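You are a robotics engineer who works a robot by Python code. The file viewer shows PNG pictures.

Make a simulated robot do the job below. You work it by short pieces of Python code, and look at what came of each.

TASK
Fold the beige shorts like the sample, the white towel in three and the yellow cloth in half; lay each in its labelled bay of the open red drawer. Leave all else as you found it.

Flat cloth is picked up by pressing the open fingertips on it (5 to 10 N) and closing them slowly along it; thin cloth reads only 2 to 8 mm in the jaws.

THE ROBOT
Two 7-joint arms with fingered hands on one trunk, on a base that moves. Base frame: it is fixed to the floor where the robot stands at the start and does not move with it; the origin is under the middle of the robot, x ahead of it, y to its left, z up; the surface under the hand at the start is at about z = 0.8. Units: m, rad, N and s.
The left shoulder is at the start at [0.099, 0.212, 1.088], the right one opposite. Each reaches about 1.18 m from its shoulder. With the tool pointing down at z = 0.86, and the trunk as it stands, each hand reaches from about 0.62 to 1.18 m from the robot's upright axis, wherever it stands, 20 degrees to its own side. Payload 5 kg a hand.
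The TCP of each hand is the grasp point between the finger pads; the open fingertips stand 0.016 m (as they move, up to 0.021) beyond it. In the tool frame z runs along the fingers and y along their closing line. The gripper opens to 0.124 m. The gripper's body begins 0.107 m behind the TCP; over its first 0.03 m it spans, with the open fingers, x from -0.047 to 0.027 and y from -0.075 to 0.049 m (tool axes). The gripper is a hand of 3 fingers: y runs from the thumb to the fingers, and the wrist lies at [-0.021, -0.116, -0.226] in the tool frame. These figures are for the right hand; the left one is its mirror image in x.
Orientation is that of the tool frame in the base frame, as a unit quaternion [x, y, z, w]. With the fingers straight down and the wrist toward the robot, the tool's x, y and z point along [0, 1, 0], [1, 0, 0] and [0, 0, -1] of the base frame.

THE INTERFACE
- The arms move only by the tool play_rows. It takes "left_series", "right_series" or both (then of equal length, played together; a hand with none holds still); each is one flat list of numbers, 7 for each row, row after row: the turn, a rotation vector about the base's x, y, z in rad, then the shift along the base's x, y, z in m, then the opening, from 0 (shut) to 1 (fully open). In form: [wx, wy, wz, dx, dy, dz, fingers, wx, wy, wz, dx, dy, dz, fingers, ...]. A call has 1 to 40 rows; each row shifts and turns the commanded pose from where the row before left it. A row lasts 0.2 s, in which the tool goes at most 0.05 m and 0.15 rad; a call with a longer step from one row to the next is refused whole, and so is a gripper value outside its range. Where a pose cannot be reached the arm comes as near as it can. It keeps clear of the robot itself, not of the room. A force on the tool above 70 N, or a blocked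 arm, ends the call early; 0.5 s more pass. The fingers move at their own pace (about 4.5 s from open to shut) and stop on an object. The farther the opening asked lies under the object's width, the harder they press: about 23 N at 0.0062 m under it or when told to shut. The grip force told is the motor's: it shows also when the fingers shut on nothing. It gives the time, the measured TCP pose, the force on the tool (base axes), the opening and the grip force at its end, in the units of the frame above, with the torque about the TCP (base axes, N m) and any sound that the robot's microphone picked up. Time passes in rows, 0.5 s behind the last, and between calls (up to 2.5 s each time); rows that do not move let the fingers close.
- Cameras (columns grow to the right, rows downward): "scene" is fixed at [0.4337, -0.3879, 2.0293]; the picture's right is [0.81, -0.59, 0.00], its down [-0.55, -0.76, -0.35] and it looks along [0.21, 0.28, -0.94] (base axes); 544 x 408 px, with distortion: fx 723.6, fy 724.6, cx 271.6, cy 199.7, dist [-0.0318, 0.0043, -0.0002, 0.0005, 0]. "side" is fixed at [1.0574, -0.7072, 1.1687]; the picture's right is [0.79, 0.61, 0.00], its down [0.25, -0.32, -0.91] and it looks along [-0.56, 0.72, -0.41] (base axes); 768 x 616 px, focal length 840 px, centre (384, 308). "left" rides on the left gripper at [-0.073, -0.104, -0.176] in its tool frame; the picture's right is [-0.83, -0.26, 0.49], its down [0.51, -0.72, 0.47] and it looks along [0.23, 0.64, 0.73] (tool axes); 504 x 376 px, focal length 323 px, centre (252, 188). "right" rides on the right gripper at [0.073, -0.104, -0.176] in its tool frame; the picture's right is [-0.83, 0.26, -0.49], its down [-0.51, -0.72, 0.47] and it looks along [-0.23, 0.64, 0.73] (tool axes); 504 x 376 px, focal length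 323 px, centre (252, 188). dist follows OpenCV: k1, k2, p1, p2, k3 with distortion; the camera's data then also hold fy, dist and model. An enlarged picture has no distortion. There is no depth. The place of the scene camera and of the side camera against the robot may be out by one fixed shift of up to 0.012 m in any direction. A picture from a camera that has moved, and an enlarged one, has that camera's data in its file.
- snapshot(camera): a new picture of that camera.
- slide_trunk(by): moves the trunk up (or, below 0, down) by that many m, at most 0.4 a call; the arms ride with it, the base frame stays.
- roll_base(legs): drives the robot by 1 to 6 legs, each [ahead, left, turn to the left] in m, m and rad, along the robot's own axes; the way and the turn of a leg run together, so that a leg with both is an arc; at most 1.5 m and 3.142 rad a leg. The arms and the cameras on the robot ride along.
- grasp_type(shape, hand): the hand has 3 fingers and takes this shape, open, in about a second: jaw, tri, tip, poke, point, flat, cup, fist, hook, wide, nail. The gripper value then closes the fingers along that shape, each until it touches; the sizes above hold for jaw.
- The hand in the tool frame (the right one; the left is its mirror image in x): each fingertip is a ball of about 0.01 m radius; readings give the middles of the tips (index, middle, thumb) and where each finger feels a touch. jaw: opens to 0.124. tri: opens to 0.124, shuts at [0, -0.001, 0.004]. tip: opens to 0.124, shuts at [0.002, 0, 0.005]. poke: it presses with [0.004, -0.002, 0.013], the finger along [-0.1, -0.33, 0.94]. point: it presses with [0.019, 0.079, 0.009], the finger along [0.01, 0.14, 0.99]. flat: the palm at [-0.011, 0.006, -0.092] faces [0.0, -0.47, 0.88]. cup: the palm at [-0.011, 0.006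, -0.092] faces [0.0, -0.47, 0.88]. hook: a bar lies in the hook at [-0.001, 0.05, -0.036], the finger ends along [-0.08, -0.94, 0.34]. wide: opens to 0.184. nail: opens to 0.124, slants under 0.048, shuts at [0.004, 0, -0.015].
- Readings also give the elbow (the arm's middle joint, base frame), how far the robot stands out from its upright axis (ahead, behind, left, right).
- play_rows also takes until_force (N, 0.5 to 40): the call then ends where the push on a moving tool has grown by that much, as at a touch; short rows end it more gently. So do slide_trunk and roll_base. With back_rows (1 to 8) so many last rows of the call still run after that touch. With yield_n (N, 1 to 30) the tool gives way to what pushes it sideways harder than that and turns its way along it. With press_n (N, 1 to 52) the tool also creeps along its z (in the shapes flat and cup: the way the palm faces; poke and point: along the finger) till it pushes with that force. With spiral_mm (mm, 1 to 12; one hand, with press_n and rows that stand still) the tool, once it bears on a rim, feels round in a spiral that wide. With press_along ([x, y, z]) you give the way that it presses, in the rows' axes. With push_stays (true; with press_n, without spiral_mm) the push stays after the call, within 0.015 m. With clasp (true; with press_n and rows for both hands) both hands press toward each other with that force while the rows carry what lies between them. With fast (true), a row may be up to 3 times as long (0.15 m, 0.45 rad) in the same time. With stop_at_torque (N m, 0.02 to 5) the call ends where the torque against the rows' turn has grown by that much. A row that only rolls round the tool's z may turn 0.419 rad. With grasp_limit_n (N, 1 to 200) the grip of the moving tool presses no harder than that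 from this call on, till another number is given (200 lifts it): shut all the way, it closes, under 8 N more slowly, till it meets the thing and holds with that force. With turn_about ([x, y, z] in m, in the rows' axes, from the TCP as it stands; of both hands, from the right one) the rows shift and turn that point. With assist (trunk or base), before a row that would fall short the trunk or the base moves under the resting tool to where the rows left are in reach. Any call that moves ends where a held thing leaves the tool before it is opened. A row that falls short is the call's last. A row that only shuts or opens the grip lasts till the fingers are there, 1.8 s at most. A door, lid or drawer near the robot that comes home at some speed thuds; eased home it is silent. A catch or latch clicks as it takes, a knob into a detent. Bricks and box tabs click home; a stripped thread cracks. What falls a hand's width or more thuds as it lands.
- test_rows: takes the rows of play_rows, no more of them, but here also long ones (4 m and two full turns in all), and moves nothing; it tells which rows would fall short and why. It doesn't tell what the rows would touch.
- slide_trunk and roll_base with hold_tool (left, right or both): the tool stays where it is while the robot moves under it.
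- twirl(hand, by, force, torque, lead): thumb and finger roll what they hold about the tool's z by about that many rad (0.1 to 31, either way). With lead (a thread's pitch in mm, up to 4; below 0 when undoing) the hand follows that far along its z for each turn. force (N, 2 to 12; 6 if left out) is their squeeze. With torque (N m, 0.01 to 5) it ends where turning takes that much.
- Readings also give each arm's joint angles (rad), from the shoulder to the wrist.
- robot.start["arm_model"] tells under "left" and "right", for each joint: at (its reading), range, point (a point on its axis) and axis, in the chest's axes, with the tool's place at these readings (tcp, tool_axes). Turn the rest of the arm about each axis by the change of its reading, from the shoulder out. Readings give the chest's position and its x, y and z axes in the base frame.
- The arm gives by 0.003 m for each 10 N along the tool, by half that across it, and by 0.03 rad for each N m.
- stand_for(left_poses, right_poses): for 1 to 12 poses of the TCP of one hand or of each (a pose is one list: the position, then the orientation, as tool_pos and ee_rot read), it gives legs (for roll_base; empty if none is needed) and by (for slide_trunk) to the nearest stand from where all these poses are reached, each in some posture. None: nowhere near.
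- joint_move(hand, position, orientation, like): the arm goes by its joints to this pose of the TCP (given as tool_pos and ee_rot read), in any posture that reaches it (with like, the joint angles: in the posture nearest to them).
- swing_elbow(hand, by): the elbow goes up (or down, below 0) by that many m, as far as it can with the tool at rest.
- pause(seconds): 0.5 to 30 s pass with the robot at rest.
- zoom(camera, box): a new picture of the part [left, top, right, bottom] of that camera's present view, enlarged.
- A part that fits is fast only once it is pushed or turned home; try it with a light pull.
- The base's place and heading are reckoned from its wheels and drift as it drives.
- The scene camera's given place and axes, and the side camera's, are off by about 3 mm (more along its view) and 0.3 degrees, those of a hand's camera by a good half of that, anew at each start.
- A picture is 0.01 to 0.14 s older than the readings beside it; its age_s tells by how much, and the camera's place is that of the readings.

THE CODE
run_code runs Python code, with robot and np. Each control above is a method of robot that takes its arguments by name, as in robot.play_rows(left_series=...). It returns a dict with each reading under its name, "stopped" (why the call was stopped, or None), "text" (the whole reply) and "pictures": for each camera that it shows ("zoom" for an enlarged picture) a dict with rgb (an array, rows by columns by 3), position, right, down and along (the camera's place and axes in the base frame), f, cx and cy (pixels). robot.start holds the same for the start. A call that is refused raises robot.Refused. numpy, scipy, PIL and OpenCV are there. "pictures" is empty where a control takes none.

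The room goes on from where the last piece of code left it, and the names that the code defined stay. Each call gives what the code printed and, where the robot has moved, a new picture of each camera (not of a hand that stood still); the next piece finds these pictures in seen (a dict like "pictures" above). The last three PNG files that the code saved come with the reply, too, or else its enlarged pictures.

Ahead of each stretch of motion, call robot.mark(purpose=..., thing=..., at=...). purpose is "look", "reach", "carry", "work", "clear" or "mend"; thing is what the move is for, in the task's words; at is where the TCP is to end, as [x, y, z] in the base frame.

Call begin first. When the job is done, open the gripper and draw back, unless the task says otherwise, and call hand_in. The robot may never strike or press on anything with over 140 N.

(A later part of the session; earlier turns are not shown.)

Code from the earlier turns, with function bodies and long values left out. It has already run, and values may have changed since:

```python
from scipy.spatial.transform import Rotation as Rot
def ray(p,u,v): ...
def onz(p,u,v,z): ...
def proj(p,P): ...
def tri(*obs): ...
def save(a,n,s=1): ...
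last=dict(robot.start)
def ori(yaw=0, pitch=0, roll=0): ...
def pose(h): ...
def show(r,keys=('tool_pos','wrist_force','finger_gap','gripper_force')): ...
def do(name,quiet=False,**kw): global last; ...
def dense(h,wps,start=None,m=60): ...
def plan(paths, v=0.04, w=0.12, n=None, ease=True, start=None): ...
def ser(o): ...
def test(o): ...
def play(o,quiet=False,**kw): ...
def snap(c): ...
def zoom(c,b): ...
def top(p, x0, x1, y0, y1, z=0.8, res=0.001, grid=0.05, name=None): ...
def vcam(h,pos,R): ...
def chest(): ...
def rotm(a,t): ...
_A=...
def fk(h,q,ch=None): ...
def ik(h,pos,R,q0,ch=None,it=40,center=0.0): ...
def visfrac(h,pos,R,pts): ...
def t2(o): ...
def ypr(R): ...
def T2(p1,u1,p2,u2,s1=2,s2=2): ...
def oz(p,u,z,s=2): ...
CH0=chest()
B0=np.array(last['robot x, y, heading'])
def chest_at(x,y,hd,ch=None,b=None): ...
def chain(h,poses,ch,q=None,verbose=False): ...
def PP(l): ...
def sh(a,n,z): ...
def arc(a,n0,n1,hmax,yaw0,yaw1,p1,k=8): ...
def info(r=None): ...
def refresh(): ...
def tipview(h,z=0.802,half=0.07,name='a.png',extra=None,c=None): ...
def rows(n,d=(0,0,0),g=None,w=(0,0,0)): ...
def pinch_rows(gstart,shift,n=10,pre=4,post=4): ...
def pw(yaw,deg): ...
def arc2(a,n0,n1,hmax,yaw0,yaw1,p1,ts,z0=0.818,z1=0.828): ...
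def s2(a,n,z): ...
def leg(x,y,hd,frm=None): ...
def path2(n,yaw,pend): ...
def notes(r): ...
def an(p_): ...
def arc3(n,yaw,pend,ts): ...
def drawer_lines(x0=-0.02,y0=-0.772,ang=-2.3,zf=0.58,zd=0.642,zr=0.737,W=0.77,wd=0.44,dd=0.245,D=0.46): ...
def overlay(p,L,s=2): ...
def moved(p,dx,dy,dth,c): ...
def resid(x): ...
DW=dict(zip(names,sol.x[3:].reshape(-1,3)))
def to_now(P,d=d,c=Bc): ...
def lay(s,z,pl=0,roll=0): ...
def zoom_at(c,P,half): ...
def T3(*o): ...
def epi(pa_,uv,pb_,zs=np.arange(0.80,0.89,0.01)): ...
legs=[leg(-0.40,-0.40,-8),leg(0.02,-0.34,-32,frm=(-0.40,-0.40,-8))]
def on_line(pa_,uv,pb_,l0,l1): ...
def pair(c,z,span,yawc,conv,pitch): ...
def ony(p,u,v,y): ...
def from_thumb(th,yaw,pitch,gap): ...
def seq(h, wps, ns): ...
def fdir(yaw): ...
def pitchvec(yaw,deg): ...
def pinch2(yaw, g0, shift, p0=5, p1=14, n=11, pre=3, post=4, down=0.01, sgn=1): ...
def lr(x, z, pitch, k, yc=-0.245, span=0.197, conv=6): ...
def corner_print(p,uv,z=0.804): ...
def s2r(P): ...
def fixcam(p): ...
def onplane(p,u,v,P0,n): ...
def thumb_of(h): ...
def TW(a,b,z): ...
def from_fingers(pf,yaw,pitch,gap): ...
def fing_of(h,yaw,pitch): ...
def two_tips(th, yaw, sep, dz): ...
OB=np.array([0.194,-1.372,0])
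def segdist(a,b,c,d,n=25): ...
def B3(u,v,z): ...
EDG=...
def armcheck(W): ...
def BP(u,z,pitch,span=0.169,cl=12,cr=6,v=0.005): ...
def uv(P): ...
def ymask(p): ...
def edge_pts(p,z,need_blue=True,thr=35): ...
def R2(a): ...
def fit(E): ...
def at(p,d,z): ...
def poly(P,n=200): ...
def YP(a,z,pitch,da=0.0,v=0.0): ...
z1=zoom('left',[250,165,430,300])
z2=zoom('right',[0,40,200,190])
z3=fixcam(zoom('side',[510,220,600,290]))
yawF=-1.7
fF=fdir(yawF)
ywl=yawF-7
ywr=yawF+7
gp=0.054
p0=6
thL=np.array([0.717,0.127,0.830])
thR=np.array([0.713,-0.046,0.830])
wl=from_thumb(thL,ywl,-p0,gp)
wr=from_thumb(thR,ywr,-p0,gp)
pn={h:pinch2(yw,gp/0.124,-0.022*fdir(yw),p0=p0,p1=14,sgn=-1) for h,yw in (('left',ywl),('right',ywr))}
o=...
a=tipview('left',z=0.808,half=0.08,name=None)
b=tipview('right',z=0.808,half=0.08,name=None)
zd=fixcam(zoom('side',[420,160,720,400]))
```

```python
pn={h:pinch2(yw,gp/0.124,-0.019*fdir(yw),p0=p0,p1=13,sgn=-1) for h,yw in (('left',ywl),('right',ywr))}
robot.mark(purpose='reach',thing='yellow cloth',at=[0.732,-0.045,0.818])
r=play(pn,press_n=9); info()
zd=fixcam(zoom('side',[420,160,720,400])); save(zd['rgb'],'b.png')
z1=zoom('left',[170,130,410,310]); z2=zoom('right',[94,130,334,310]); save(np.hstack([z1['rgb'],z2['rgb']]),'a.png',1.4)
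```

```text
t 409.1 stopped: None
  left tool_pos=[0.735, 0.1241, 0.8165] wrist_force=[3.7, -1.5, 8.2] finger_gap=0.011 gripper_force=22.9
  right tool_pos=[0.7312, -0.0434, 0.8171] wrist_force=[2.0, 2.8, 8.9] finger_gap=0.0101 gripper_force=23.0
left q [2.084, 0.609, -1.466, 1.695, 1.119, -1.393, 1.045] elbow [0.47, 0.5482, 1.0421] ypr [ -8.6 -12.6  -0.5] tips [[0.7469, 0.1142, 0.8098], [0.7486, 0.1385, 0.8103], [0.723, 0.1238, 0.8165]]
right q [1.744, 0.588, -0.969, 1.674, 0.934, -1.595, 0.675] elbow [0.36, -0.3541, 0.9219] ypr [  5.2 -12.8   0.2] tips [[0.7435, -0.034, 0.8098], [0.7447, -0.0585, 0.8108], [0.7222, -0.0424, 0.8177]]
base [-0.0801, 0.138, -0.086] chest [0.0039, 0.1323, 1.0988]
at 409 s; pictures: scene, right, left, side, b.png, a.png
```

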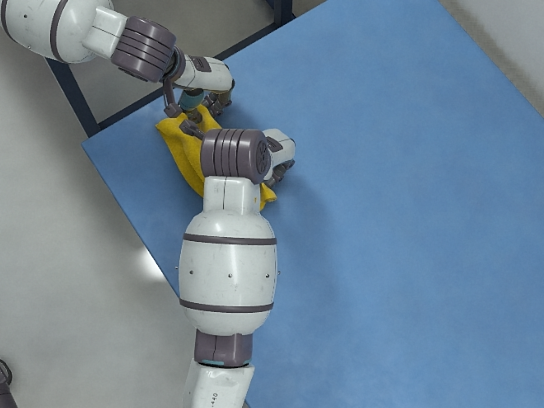

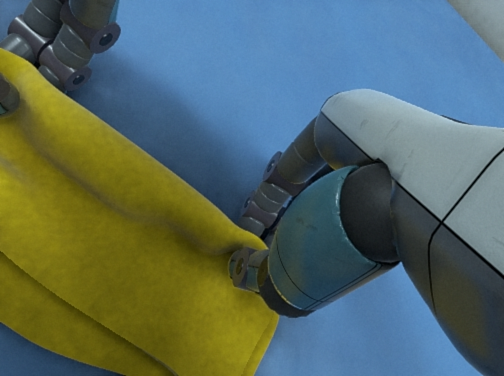

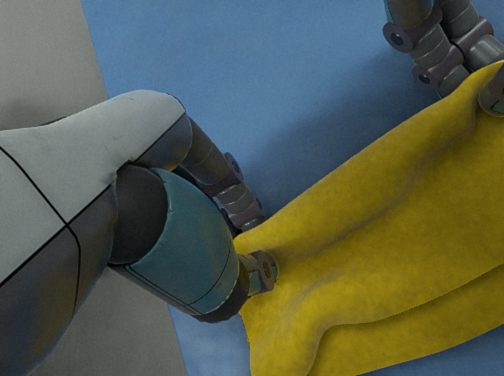

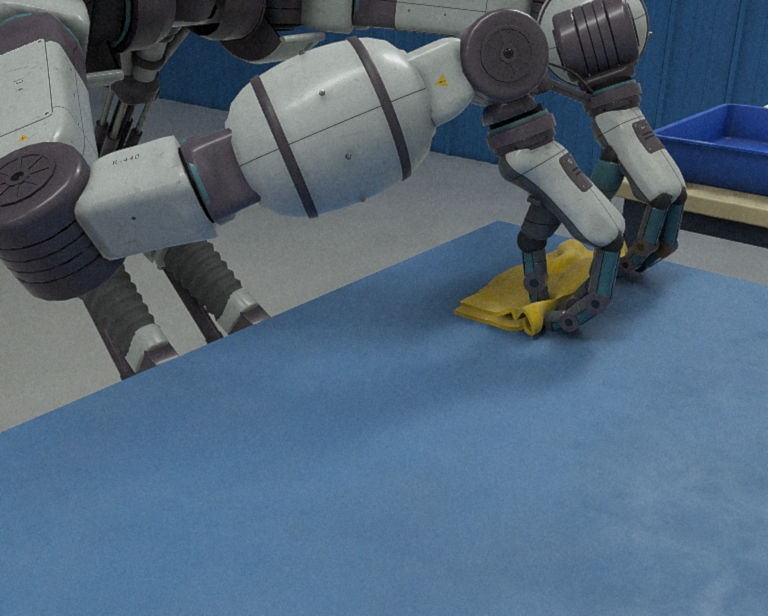

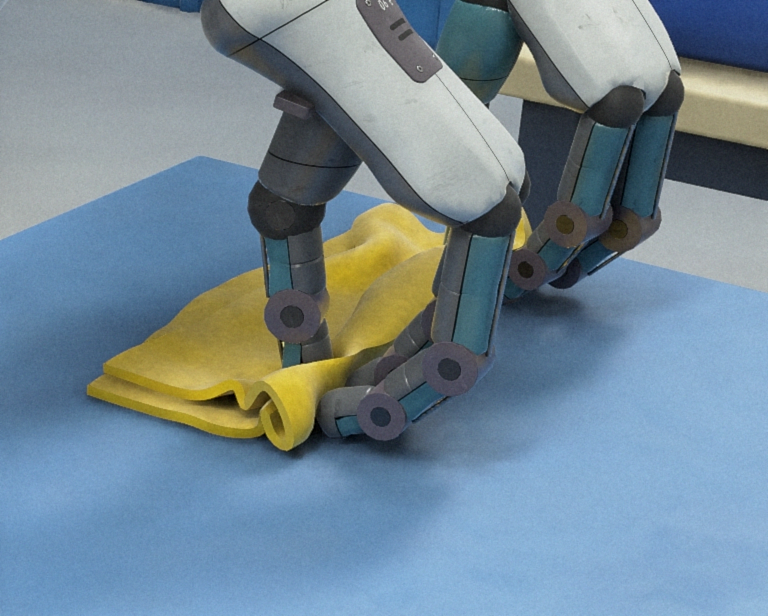

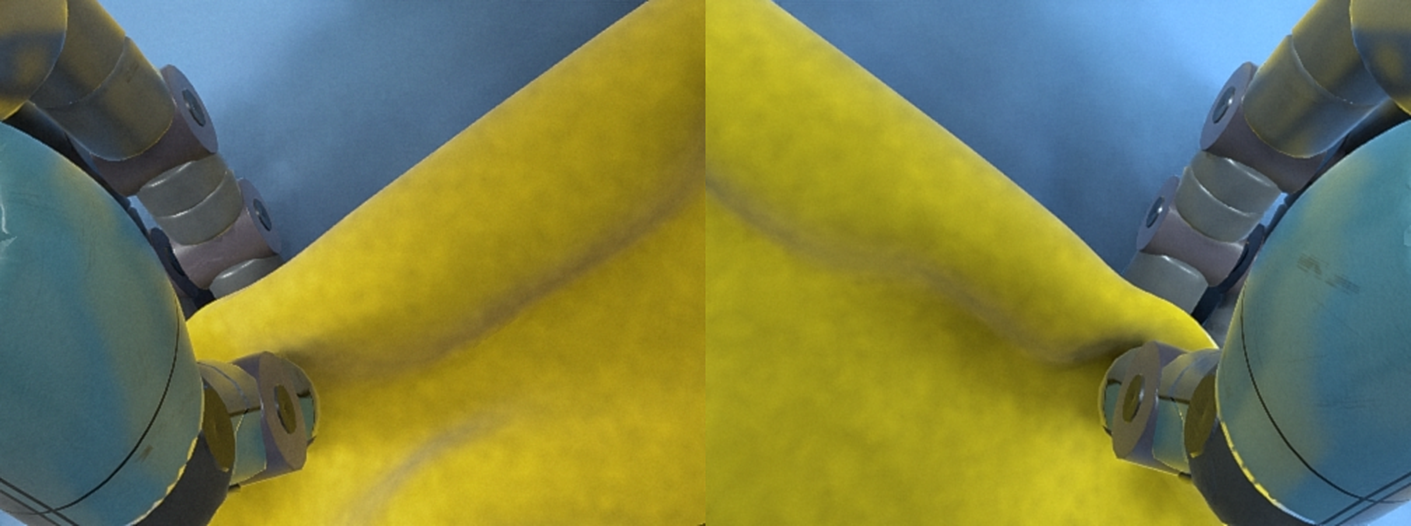

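```python
pL,_=pose('left'); pR,_=pose('right'); c=(pL+pR)/2; spanY=0.165
yawC=np.degrees(np.arctan2(-(pL-pR)[0],(pL-pR)[1])); print(yawC,np.linalg.norm(pL-pR))
W=[pair(c-0.004*fF,0.835,spanY+0.001,yawC,7,-11),pair(c-0.03*fF,0.89,spanY,yawC,7,-5),pair(c-0.045*fF,0.96,spanY,yawC,7,2)]
o=plan({'left':[w[0] for w in W],'right':[w[1] for w in W]},v=0.018,w=0.06)
print(len(o['left']),t2(o))
robot.mark(purpose='carry',thing='yellow cloth',at=[float(x) for x in W[-1][1][0]])
r=play(o); info()
zd=fixcam(zoom('side',[380,40,700,300])); save(zd['rgb'],'b.png')
```

```text
-1.2996216175130506 0.16754417327976526
10 every row is in reach
t 411.8 stopped: None
  left tool_pos=[0.6897, 0.1249, 0.9557] wrist_force=[0.6, -1.1, 0.2] finger_gap=0.0074 gripper_force=22.5
  right tool_pos=[0.6861, -0.042, 0.9546] wrist_force=[0.0, 1.2, -0.3] finger_gap=0.0084 gripper_force=22.8
left q [2.22, 0.688, -1.396, 1.969, 1.03, -1.504, 1.197] elbow [0.4552, 0.5821, 1.102] ypr [-8.4  1.3  0.5] tips [[0.7034, 0.1161, 0.9512], [0.7037, 0.1382, 0.9516], [0.6796, 0.1236, 0.9536]]
right q [1.813, 0.682, -0.873, 1.963, 0.904, -1.644, 0.787] elbow [0.344, -0.392, 0.9632] ypr [ 5.8  1.5 -0.3] tips [[0.7005, -0.0326, 0.95], [0.7, -0.0568, 0.9514], [0.6779, -0.041, 0.9526]]
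base [-0.0801, 0.138, -0.086] chest [0.0049, 0.1319, 1.0998]
at 413 s; pictures: scene, right, left, side, b.png
```

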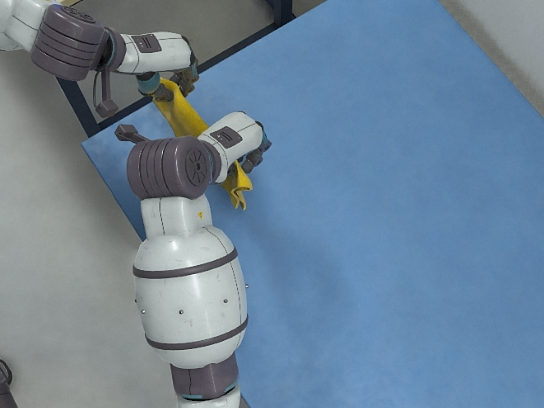

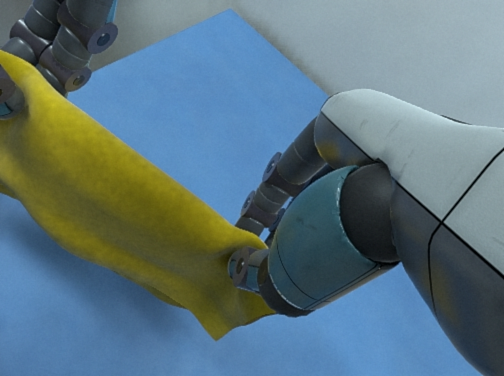

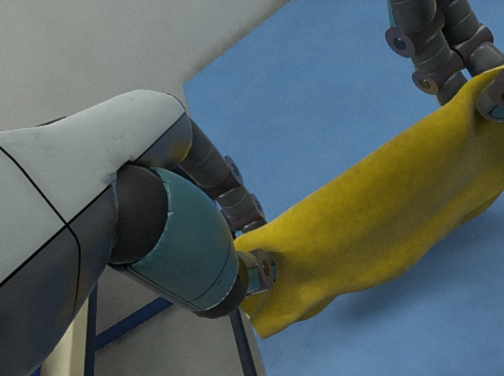

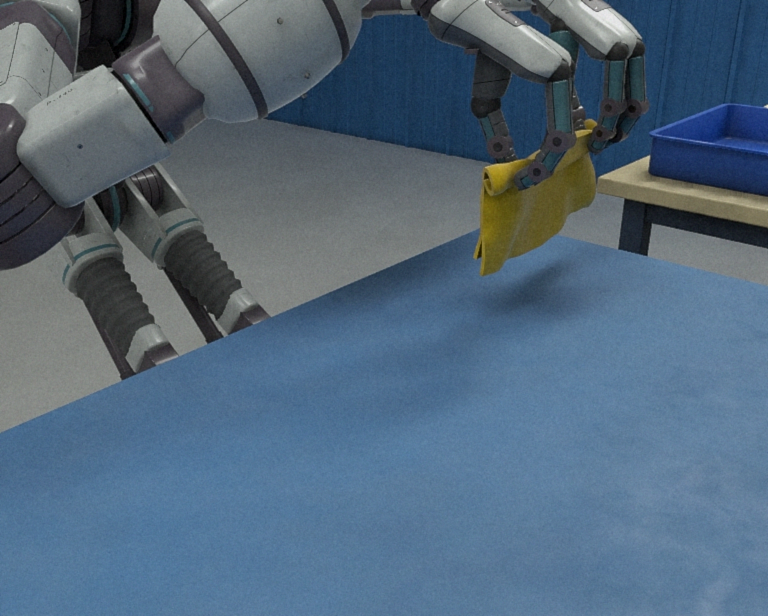

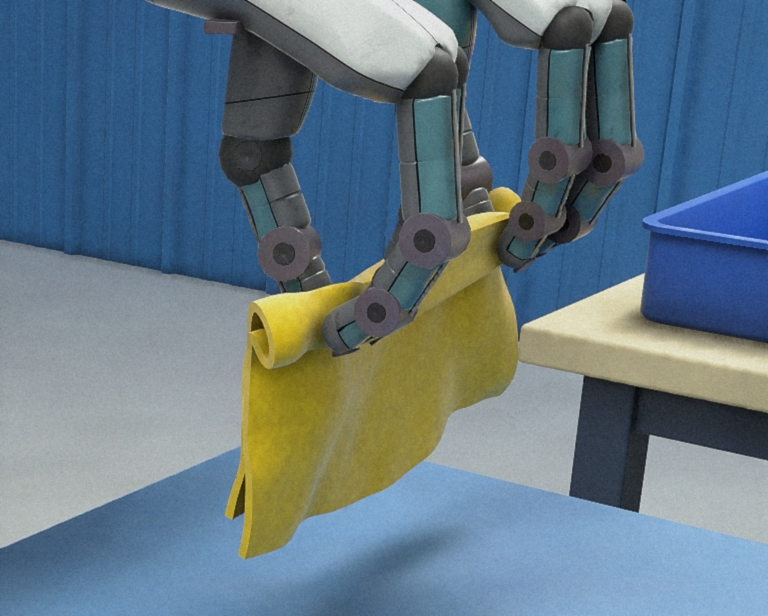

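```python
print('legs',legs); print('DW',DW)
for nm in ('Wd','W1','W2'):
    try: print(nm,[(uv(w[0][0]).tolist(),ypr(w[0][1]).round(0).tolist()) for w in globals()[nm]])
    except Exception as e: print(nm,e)
print(CH0,B0)
print(last['trunk travel left (down, up)'], last['chest position'], last['stands out'])
OB_old=OB.copy(); OB=np.array([0.177,-1.400,0]); yawB=-5.7
Wt=[BP(-0.17,0.80,2,0.162,9,6,0.005),BP(-0.17,0.72,0,0.162,9,6,0.005),BP(-0.11,0.64,-8,0.162,9,6,0.005)]
ps_=lambda w:[float(x) for x in np.r_[w[0],w[1].as_quat()]]
r=robot.stand_for(left_poses=[ps_(w[0]) for w in Wt],right_poses=[ps_(w[1]) for w in Wt]); print(r['text'])
for k in ('L4','R4','Z4','V1','V2','V3','V4','V5','V6'):
    p=globals()[k]
    if isinstance(p,dict) and 'position' in p: print(k,np.round(p['position'],2))
```

```text
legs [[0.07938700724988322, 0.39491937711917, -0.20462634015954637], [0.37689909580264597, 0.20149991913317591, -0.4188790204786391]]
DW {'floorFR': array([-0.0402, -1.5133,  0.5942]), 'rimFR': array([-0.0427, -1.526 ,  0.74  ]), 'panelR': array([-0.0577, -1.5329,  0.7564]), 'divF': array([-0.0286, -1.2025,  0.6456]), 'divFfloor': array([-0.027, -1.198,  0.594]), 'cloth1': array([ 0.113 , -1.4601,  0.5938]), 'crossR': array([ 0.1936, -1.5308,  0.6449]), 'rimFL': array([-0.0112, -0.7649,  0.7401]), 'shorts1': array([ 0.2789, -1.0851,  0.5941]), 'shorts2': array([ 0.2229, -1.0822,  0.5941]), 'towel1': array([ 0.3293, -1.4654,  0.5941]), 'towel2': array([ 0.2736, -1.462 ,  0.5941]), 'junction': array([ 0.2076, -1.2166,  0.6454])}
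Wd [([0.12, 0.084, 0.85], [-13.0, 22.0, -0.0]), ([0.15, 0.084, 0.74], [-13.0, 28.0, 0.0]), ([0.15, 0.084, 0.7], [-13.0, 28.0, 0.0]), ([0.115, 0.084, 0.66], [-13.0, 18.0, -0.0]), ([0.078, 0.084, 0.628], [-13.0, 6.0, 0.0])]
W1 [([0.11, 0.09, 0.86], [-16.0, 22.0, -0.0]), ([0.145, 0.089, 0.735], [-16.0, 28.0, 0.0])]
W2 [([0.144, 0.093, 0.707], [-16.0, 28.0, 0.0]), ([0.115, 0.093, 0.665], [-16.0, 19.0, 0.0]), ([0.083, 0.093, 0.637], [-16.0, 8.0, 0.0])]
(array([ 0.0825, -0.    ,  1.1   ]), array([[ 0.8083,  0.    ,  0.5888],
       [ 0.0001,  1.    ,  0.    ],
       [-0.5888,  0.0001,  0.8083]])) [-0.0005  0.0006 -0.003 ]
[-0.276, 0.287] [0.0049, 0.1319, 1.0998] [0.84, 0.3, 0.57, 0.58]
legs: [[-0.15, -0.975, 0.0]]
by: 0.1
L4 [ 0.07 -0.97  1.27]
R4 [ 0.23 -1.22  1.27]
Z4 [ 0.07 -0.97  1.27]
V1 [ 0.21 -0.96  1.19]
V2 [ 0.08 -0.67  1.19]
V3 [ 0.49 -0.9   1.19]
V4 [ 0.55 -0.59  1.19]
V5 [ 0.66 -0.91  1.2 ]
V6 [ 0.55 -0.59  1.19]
at 413 s; pictures: scene, side
```

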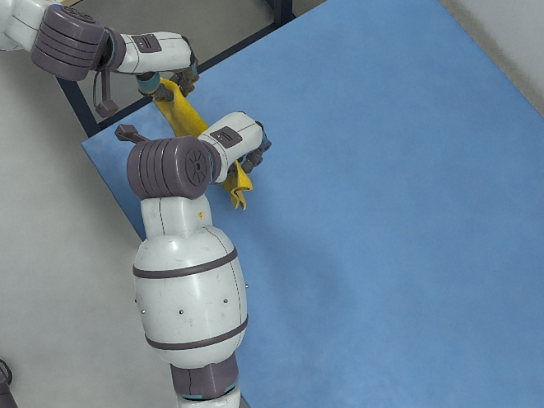

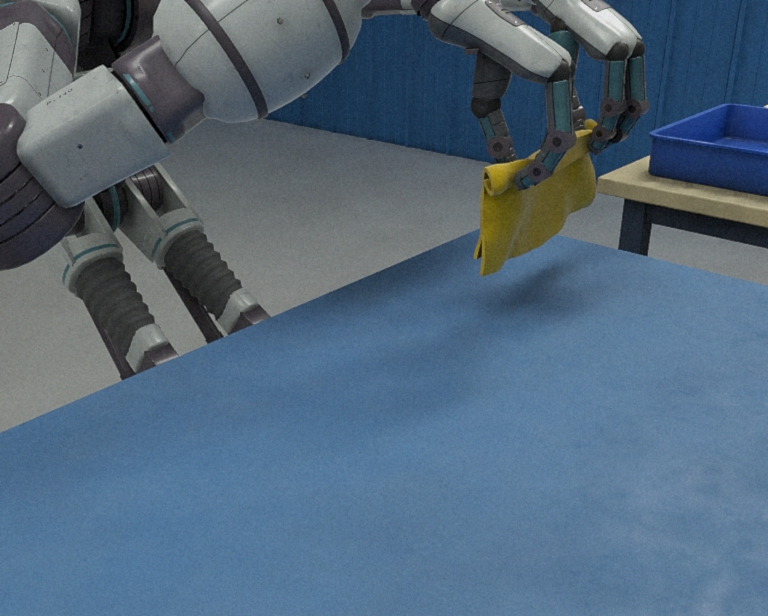

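```python
def setEDG():
    global EDG
    EDG={'rimR':(B3(-0.25,-0.16,0.74),B3(0.25,-0.16,0.74)),'panel':(B3(-0.245,-0.17,0.756),B3(-0.245,0.62,0.756)),'table':(B3(0.177,-0.23,0.8),B3(0.177,0.6,0.8))}
setEDG()
def chest_at(x,y,hd):
    b=np.array(last['robot x, y, heading']); cp,cR=chest(); Rz=Rot.from_euler('z',np.radians(hd)-b[2]).as_matrix()
    return Rz@(cp-[b[0],b[1],0])+[x,y,0],Rz@cR
for us in (-0.72,-0.78,-0.84):
    S=B3(us,0.013,0); ch=chest_at(S[0],S[1],yawB); print('stand',us,S.round(3))
    for i,h in enumerate(('left','right')):
        q=np.array(last[h+'_joint angles'])
        for w in [BP(-0.12,0.88,2,0.162,8,6,0.005)]+Wt:
            q,e,m,pt=ik(h,w[i][0],w[i][1],q,ch=ch,it=80); el,wr_=pt[3],pt[5]
            print(' ',h,uv(w[i][0]),'e',round(e,4),'m',round(m,2),'q',q.round(2),'el',uv(el).round(2),'wr',uv(wr_).round(2),{k:round(float(segdist(el,wr_,*s_).min()),3) for k,s_ in EDG.items() if k!='table'})
```

```text
stand -0.72 [-0.538 -1.316  0.   ]
  left [-0.12   0.086  0.88 ] e 0.0 m 0.09 q [ 2.12  0.86 -1.44  2.42  0.91 -1.54  1.4 ] el [-0.28  0.56  1.06] wr [-0.24  0.12  1.1 ] {'rimR': 0.46, 'panel': 0.311}
  left [-0.17   0.086  0.8  ] e 0.0034 m 0.0 q [ 2.01  0.87 -1.58  2.51  0.7  -1.52  1.5 ] el [-0.29  0.57  1.02] wr [-0.28  0.12  1.02] {'rimR': 0.402, 'panel': 0.268}
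  left [-0.17   0.086  0.72 ] e 0.0001 m 0.06 q [ 1.9   0.87 -1.67  2.45  0.54 -1.46  1.51] el [-0.3   0.57  0.98] wr [-0.28  0.12  0.95] {'rimR': 0.353, 'panel': 0.193}
  left [-0.11   0.086  0.64 ] e 0.0 m 0.33 q [ 1.86  0.8  -1.7   2.18  0.65 -1.29  1.39] el [-0.28  0.55  0.97] wr [-0.19  0.12  0.88] {'rimR': 0.313, 'panel': 0.136}
  right [-0.12  -0.076  0.88 ] e 0.0 m 0.08 q [ 1.65  0.76 -0.93  2.43  0.78 -1.82  1.17] el [-0.3  -0.51  0.91] wr [-0.24 -0.11  1.1 ] {'rimR': 0.306, 'panel': 0.288}
  right [-0.17  -0.076  0.8  ] e 0.0065 m 0.0 q [ 1.51  0.81 -1.04  2.51  0.61 -1.76  1.23] el [-0.34 -0.52  0.88] wr [-0.28 -0.11  1.02] {'rimR': 0.254, 'panel': 0.237}
  right [-0.17  -0.076  0.72 ] e 0.0001 m 0.05 q [ 1.39  0.84 -1.13  2.46  0.46 -1.64  1.23] el [-0.37 -0.53  0.85] wr [-0.28 -0.11  0.95] {'rimR': 0.196, 'panel': 0.181}
  right [-0.11  -0.076  0.64 ] e 0.0 m 0.32 q [ 1.39  0.78 -1.16  2.19  0.55 -1.5   1.12] el [-0.36 -0.51  0.84] wr [-0.19 -0.11  0.88] {'rimR': 0.133, 'panel': 0.118}
stand -0.78 [-0.598 -1.31   0.   ]
  left [-0.12   0.086  0.88 ] e 0.0 m 0.23 q [ 2.12  0.84 -1.44  2.28  0.91 -1.47  1.31] el [-0.33  0.56  1.06] wr [-0.24  0.12  1.1 ] {'rimR': 0.46, 'panel': 0.319}
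  left [-0.17   0.086  0.8  ] e 0.0002 m 0.13 q [ 2.    0.87 -1.54  2.39  0.73 -1.45  1.4 ] el [-0.35  0.57  1.02] wr [-0.29  0.13  1.02] {'rimR': 0.403, 'panel': 0.269}
  left [-0.17   0.086  0.72 ] e 0.0001 m 0.19 q [ 1.89  0.85 -1.61  2.32  0.6  -1.38  1.41] el [-0.35  0.56  0.98] wr [-0.28  0.12  0.95] {'rimR': 0.353, 'panel': 0.193}
  left [-0.11   0.086  0.64 ] e 0.0002 m 0.47 q [ 1.86  0.77 -1.65  2.04  0.72 -1.23  1.28] el [-0.33  0.53  0.96] wr [-0.19  0.12  0.88] {'rimR': 0.313, 'panel': 0.136}
  right [-0.12  -0.076  0.88 ] e 0.0 m 0.23 q [ 1.67  0.74 -0.93  2.29  0.77 -1.74  1.08] el [-0.35 -0.5   0.92] wr [-0.24 -0.11  1.1 ] {'rimR': 0.308, 'panel': 0.29}
  right [-0.17  -0.076  0.8  ] e 0.0 m 0.12 q [ 1.52  0.79 -1.01  2.39  0.62 -1.69  1.15] el [-0.39 -0.52  0.88] wr [-0.29 -0.11  1.02] {'rimR': 0.259, 'panel': 0.243}
  right [-0.17  -0.076  0.72 ] e 0.0001 m 0.18 q [ 1.42  0.8  -1.09  2.33  0.5  -1.57  1.15] el [-0.42 -0.52  0.85] wr [-0.28 -0.11  0.95] {'rimR': 0.198, 'panel': 0.184}
  right [-0.11  -0.076  0.64 ] e 0.0002 m 0.46 q [ 1.42  0.73 -1.12  2.05  0.59 -1.45  1.03] el [-0.4  -0.49  0.83] wr [-0.19 -0.11  0.88] {'rimR': 0.132, 'panel': 0.116}
stand -0.84 [-0.658 -1.304  0.   ]
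  left [-0.12   0.086  0.88 ] e 0.0002 m 0.38 q [ 2.12  0.8  -1.44  2.13  0.92 -1.41  1.22] el [-0.38  0.54  1.06] wr [-0.24  0.12  1.1 ] {'rimR': 0.46, 'panel': 0.331}
  left [-0.17   0.086  0.8  ] e 0.0001 m 0.27 q [ 2.01  0.84 -1.52  2.24  0.76 -1.38  1.31] el [-0.4   0.56  1.02] wr [-0.29  0.13  1.02] {'rimR': 0.403, 'panel': 0.269}
  left [-0.17   0.086  0.72 ] e 0.0 m 0.33 q [ 1.91  0.82 -1.58  2.18  0.65 -1.31  1.33] el [-0.4   0.55  0.99] wr [-0.28  0.12  0.95] {'rimR': 0.353, 'panel': 0.193}
  left [-0.11   0.086  0.64 ] e 0.0002 m 0.62 q [ 1.88  0.72 -1.62  1.89  0.78 -1.18  1.19] el [-0.37  0.51  0.96] wr [-0.19  0.12  0.88] {'rimR': 0.313, 'panel': 0.136}
  right [-0.12  -0.076  0.88 ] e 0.0001 m 0.33 q [ 1.7   0.7  -0.94  2.14  0.76 -1.68  0.99] el [-0.39 -0.48  0.92] wr [-0.24 -0.11  1.1 ] {'rimR': 0.31, 'panel': 0.293}
  right [-0.17  -0.076  0.8  ] e 0.0002 m 0.26 q [ 1.56  0.76 -1.    2.25  0.63 -1.62  1.07] el [-0.43 -0.5   0.88] wr [-0.29 -0.11  1.02] {'rimR': 0.263, 'panel': 0.247}
  right [-0.17  -0.076  0.72 ] e 0.0 m 0.32 q [ 1.46  0.76 -1.06  2.19  0.54 -1.52  1.07] el [-0.46 -0.51  0.85] wr [-0.28 -0.11  0.95] {'rimR': 0.201, 'panel': 0.187}
  right [-0.11  -0.076  0.64 ] e 0.0002 m 0.6 q [ 1.47  0.67 -1.1   1.9   0.63 -1.41  0.95] el [-0.44 -0.47  0.84] wr [-0.19 -0.11  0.88] {'rimR': 0.133, 'panel': 0.115}
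at 413 s; pictures: none, as the robot has not moved
```

```python
l=fdir(yawC+90)
S=B3(-0.78,0.013,0)
robot.mark(purpose='carry',thing='yellow cloth',at=[float(x) for x in B3(-0.01,-0.07,0.96)])
r=play({'left':rows(1,-0.0015*l+[0,0,0.008],0),'right':rows(1,0.0015*l+[0,0,0.008],0)})
via=(-0.50,-0.45,-5.2)
legs=[leg(*via),leg(S[0],S[1],yawB,frm=via)]; print(legs)
r=do('roll_base',legs=legs); info()
save(np.hstack([snap('left')['rgb'],snap('right')['rgb']]),'a.png',1.5)
```

```text
t 413.2 stopped: None
  left tool_pos=[0.6895, 0.1236, 0.9639] wrist_force=[0.4, -0.5, 0.1] finger_gap=0.0055 gripper_force=22.8
  right tool_pos=[0.6851, -0.041, 0.9628] wrist_force=[0.2, 0.5, -0.3] finger_gap=0.0084 gripper_force=22.8
[[-0.3663625712402846, -0.6227675817849249, -0.004757121103705145], [-0.01576809156277912, -0.8650054989922106, -0.008726646259971646]]
t 427.0 stopped: None
  left tool_pos=[0.1708, -1.3258, 0.9633] wrist_force=[0.9, -0.6, 0.4] finger_gap=0.0055 gripper_force=23.3
  right tool_pos=[0.1625, -1.4905, 0.963] wrist_force=[-0.1, 0.3, -0.2] finger_gap=0.0084 gripper_force=23.1
left q [2.229, 0.684, -1.388, 1.965, 1.038, -1.513, 1.194] elbow [-0.0509, -0.8641, 1.105] ypr [-9.8  1.3  0.5] tips [[0.1842, -1.3348, 0.9589], [0.184, -1.3118, 0.9599], [0.1607, -1.3269, 0.9612]]
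right q [1.826, 0.675, -0.867, 1.96, 0.911, -1.658, 0.785] elbow [-0.1851, -1.8309, 0.966] ypr [ 4.3  1.6 -0.2] tips [[0.1772, -1.4815, 0.9584], [0.176, -1.5056, 0.9598], [0.1543, -1.4893, 0.961]]
base [-0.5942, -1.288, -0.113] chest [-0.5137, -1.2998, 1.1]
at 427 s; pictures: scene, right, left, side, a.png
```

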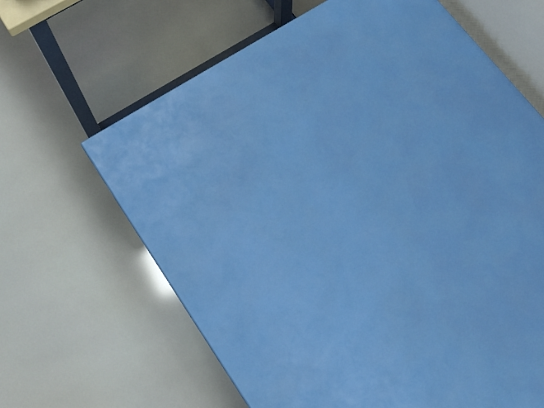

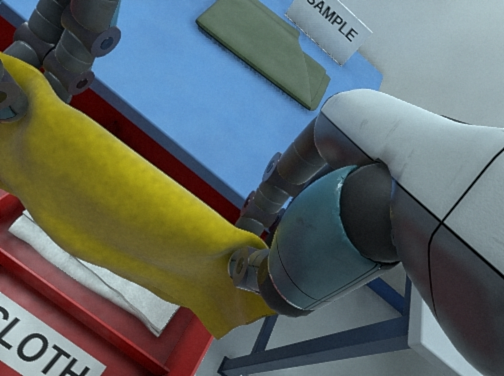

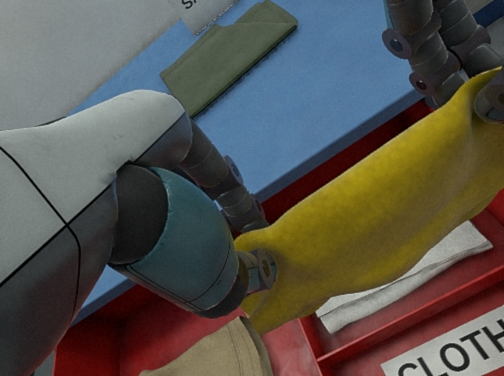

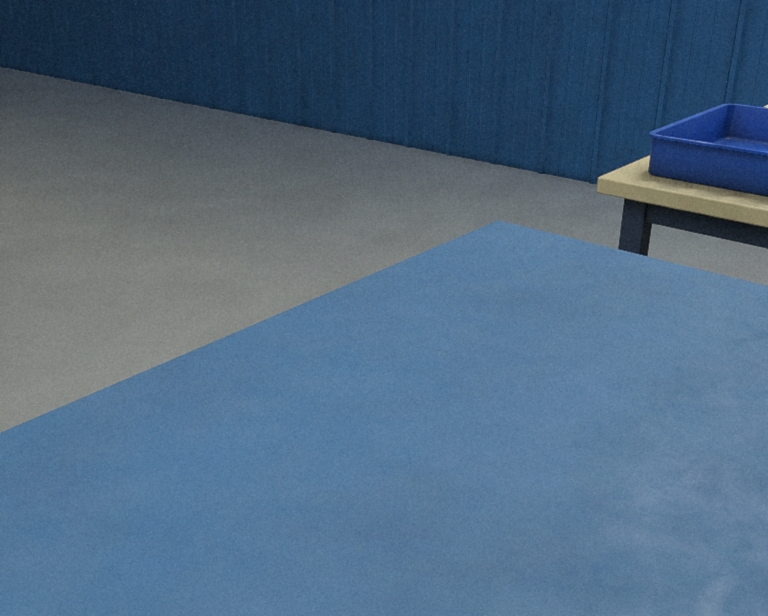

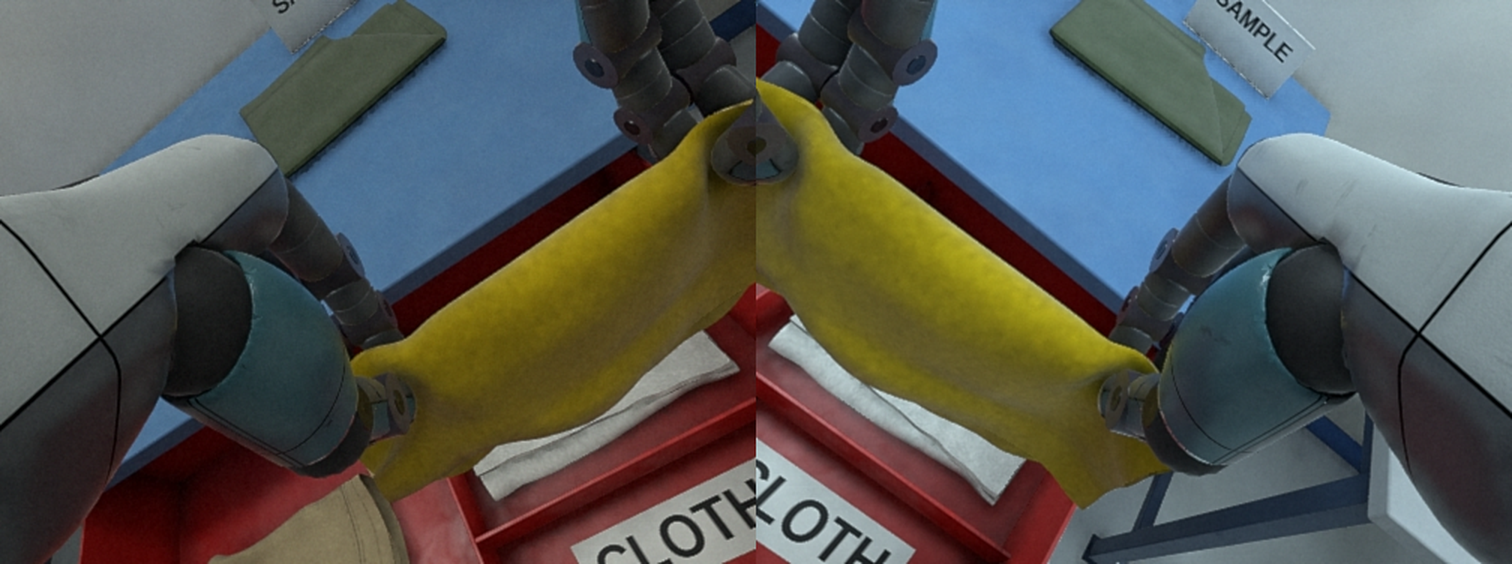

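```python
pl=snap('left'); pr=snap('right'); s_=1.5
print('towel NL',tri((pl,494/s_,502/s_),(pr,13/s_,346/s_)))
print('towel NR',tri((pl,740/s_,371/s_),(pr,237/s_,505/s_)))
for z in (0.595,0.607):
    A_=onz(pl,570/s_,546/s_,z); B_=onz(pr,160/s_,548/s_,z); print(z,A_.round(3),B_.round(3),uv(A_),uv(B_),np.degrees(np.arctan2(-(A_-B_)[0],(A_-B_)[1])))
def baytop(p,z,u0=-0.3,u1=0.26,v0=-0.25,v1=0.25,res=0.001):
    q=dict(p); Rz=Rot.from_euler('z',-yawB,degrees=True); q['position']=Rz.apply(np.array(p['position'])-OB)
    for k in ('right','down','along'): q[k]=Rz.apply(np.array(p[k],float))
    return top(q,u0,u1,v0,v1,z=z,res=res,grid=0.05)
save(np.vstack([np.hstack([baytop(pl,z,-0.1,0.25,res=0.0008),baytop(pr,z,-0.1,0.25,res=0.0008)]) for z in (0.607,0.652,0.8)]),'a.png')
```

```text
towel NL (array([ 0.2021, -1.2752,  0.6391]), [3.4963843746054396e-06, 3.496384374667477e-06])
towel NR (array([ 0.1684, -1.5152,  0.6657]), [0.0018183150056657494, 0.0018183150056657212])
0.595 [ 0.145 -1.307  0.595] [ 0.126 -1.483  0.595] [-0.041  0.089  0.595] [-0.043 -0.088  0.595] -6.2247032907195345
0.607 [ 0.143 -1.309  0.607] [ 0.124 -1.482  0.607] [-0.043  0.087  0.607] [-0.045 -0.087  0.607] -6.208798185353346
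at 427 s; pictures: a.png
```

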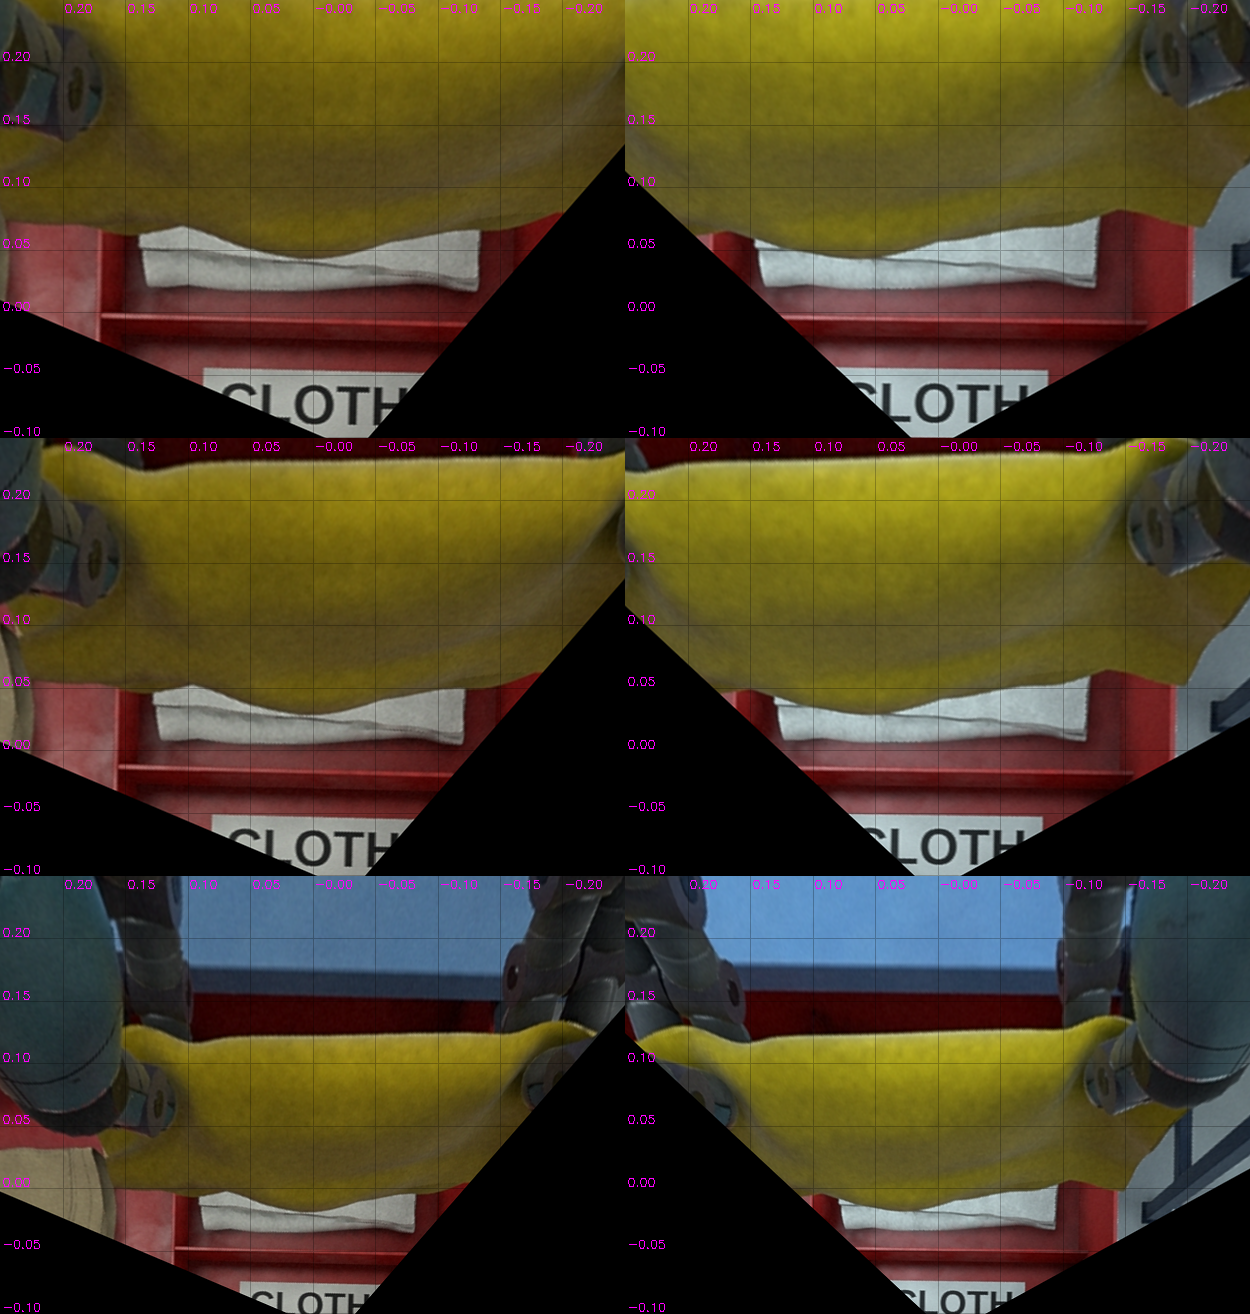

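```python
OB=B3(-0.015,-0.002,0); yawB=-6.6; setEDG()
pL,_=pose('left'); pR,_=pose('right'); print(uv(pL),uv(pR),np.linalg.norm(pL-pR))
spanY=0.1635
Wd=[BP(-0.10,0.91,-1,spanY,7,6,0.0),BP(-0.155,0.84,-4,spanY,7,6,0.002),BP(-0.168,0.765,-7,spanY,7,6,0.002)]
o=plan({'left':[w[0] for w in Wd],'right':[w[1] for w in Wd]},v=0.024,w=0.06)
print(len(o['left']),t2(o))
robot.mark(purpose='carry',thing='yellow cloth',at=[float(x) for x in Wd[-1][1][0]])
r=play(o); info()
pl=snap('left'); pr=snap('right')
save(np.vstack([np.hstack([baytop(pl,z,-0.3,0.06,res=0.0008),baytop(pr,z,-0.3,0.06,res=0.0008)]) for z in (0.607,0.652,0.756)]),'a.png')
```

```text
[0.    0.075 0.963] [ 0.011 -0.089  0.963] 0.1649092780894997
14 every row is in reach
t 430.2 stopped: None
  left tool_pos=[0.004, -1.2983, 0.7647] wrist_force=[0.7, -0.3, -0.1] finger_gap=0.0047 gripper_force=23.3
  right tool_pos=[-0.0143, -1.4605, 0.7645] wrist_force=[0.0, 0.3, -0.4] finger_gap=0.0065 gripper_force=23.2
left q [1.97, 0.806, -1.543, 2.311, 0.845, -1.478, 1.405] elbow [-0.0911, -0.8131, 1.0079] ypr [-13.5  -6.9  -0.1] tips [[0.016, -1.308, 0.7583], [0.017, -1.2864, 0.7595], [-0.0074, -1.2974, 0.7631]]
right q [1.494, 0.803, -1.007, 2.332, 0.731, -1.691, 1.119] elbow [-0.2789, -1.8651, 0.8732] ypr [-0.7 -7.1 -0.1] tips [[-0.0008, -1.4526, 0.7582], [-0.0031, -1.4763, 0.7577], [-0.0237, -1.459, 0.7641]]
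base [-0.5943, -1.2881, -0.113] chest [-0.5138, -1.3, 1.1001]
at 430 s; pictures: scene, right, left, side, a.png
```

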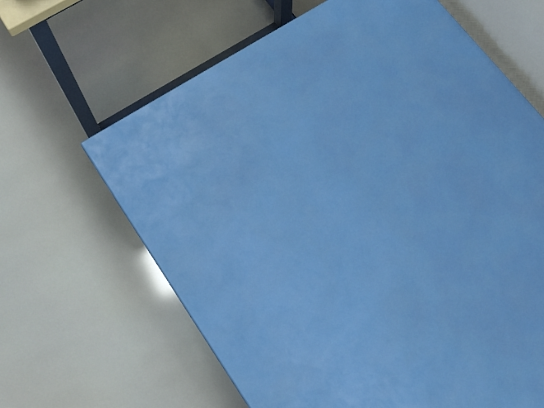

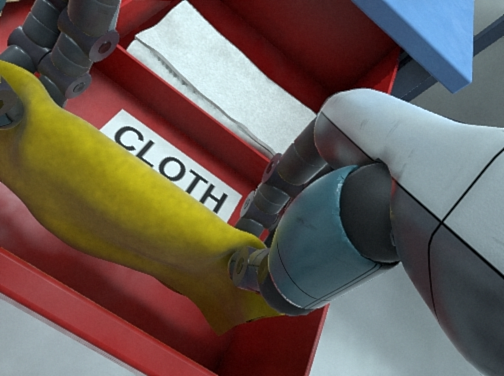

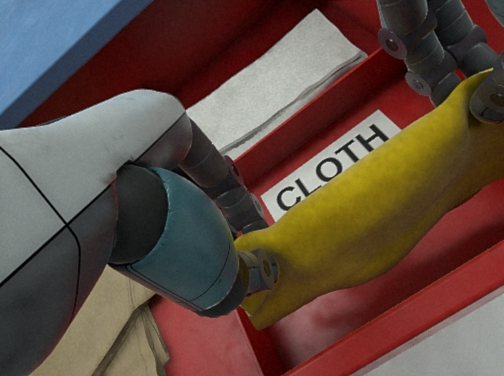

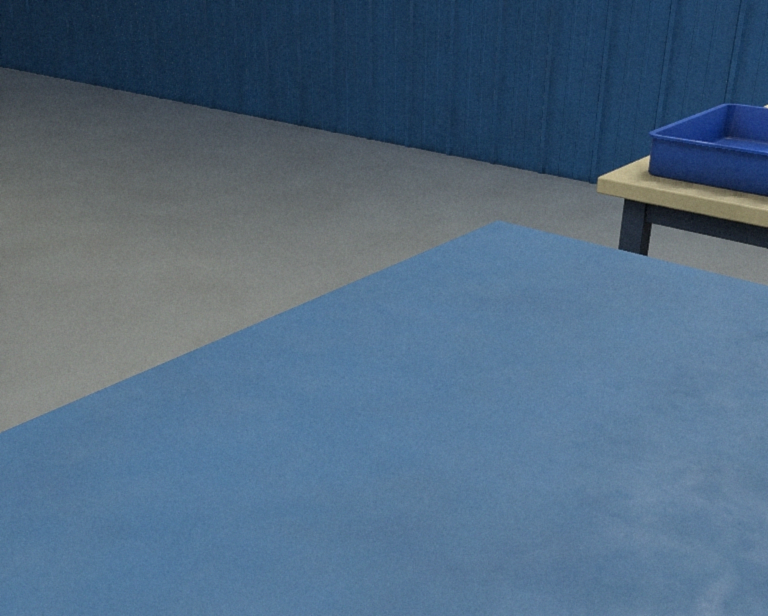

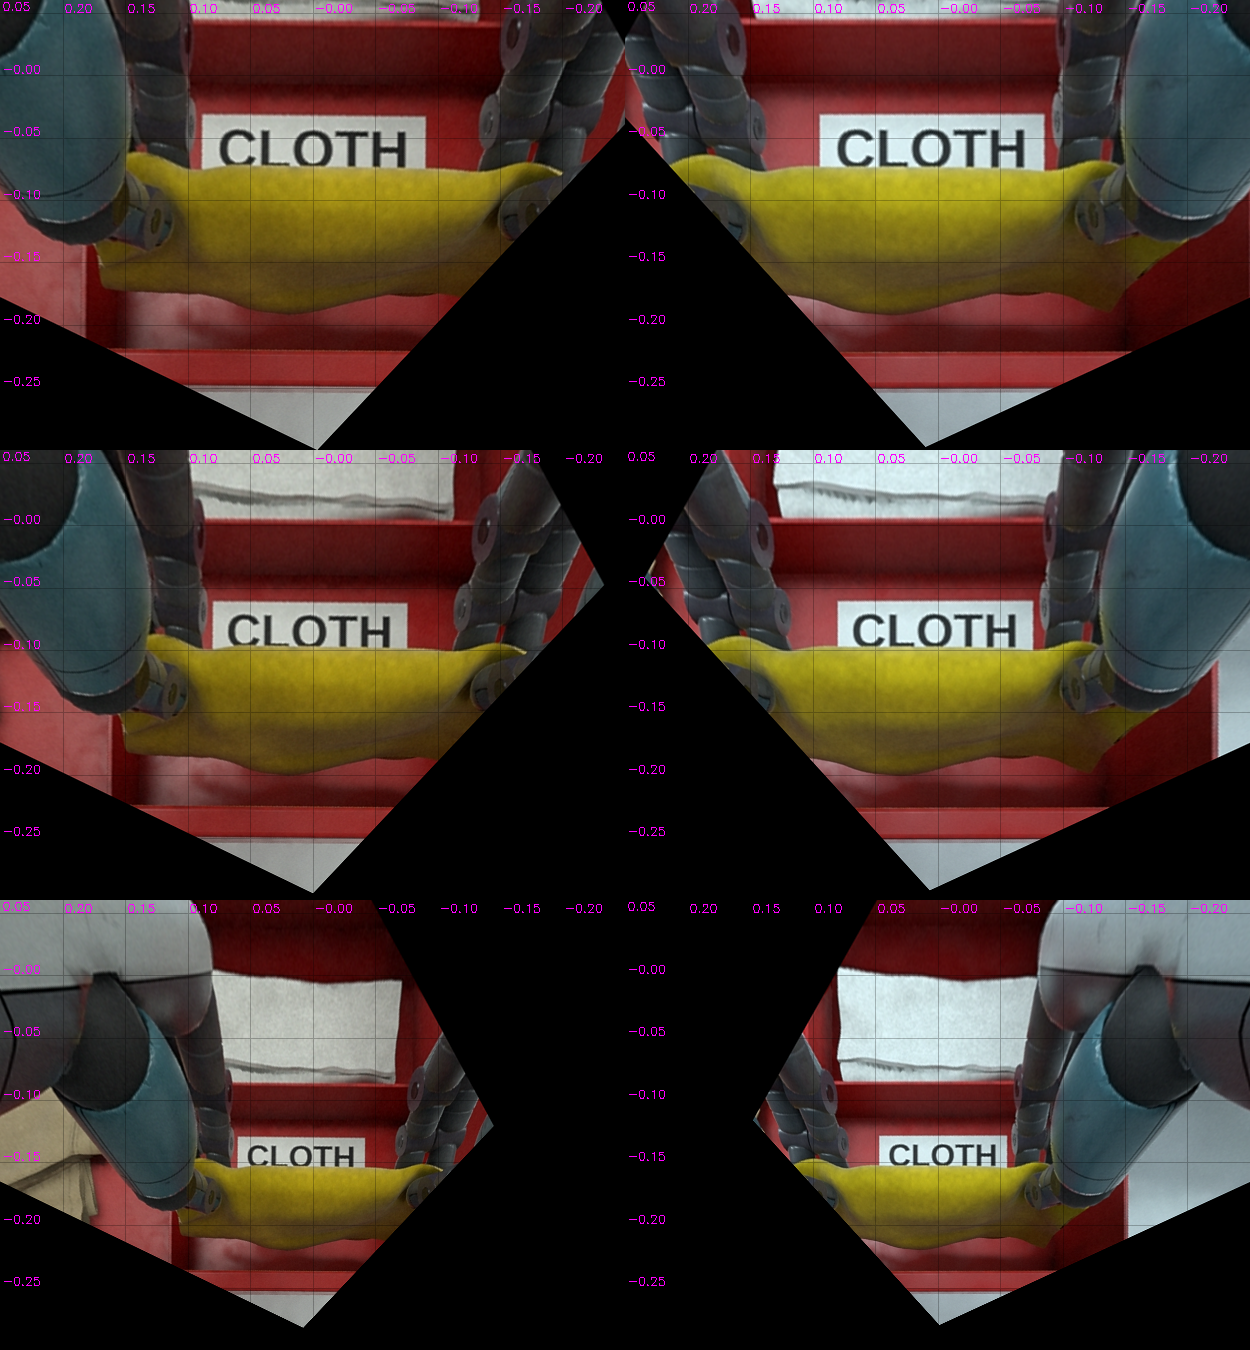

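```python
Wd=[BP(u,z,p_,spanY,7,6,0.002) for u,z,p_ in [(-0.176,0.722,-8),(-0.171,0.706,-8),(-0.153,0.695,-8),(-0.132,0.680,-8),(-0.115,0.660,-8)]]
o=plan({'left':[w[0] for w in Wd],'right':[w[1] for w in Wd]},v=0.011,w=0.06)
print(len(o['left']),t2(o))
robot.mark(purpose='carry',thing='yellow cloth',at=[float(x) for x in Wd[-1][1][0]])
r=play(o); info()
pl=snap('left'); pr=snap('right')
save(np.hstack([baytop(pl,0.612,-0.26,0.04,-0.2,0.2,res=0.0006),baytop(pr,0.612,-0.26,0.04,-0.2,0.2,res=0.0006)]),'a.png')
```

```text
14 every row is in reach
t 434.1 stopped: None
  left tool_pos=[0.0579, -1.3035, 0.6605] wrist_force=[0.6, -0.3, 0.4] finger_gap=0.0047 gripper_force=23.1
  right tool_pos=[0.0381, -1.466, 0.6608] wrist_force=[0.1, 0.0, -0.3] finger_gap=0.0065 gripper_force=23.3
left q [1.861, 0.757, -1.616, 2.098, 0.719, -1.318, 1.339] elbow [-0.0898, -0.8308, 0.9621] ypr [-13.4  -8.    0.2] tips [[0.0698, -1.3131, 0.6538], [0.0708, -1.2915, 0.6551], [0.0465, -1.3026, 0.6591]]
right q [1.407, 0.768, -1.077, 2.121, 0.613, -1.492, 1.038] elbow [-0.291, -1.851, 0.8389] ypr [-0.7 -8.   0.2] tips [[0.0515, -1.4581, 0.6543], [0.0491, -1.4818, 0.6537], [0.0287, -1.4645, 0.6606]]
base [-0.5942, -1.2881, -0.113] chest [-0.5138, -1.3001, 1.0998]
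at 434 s; pictures: scene, right, left, side, a.png
```

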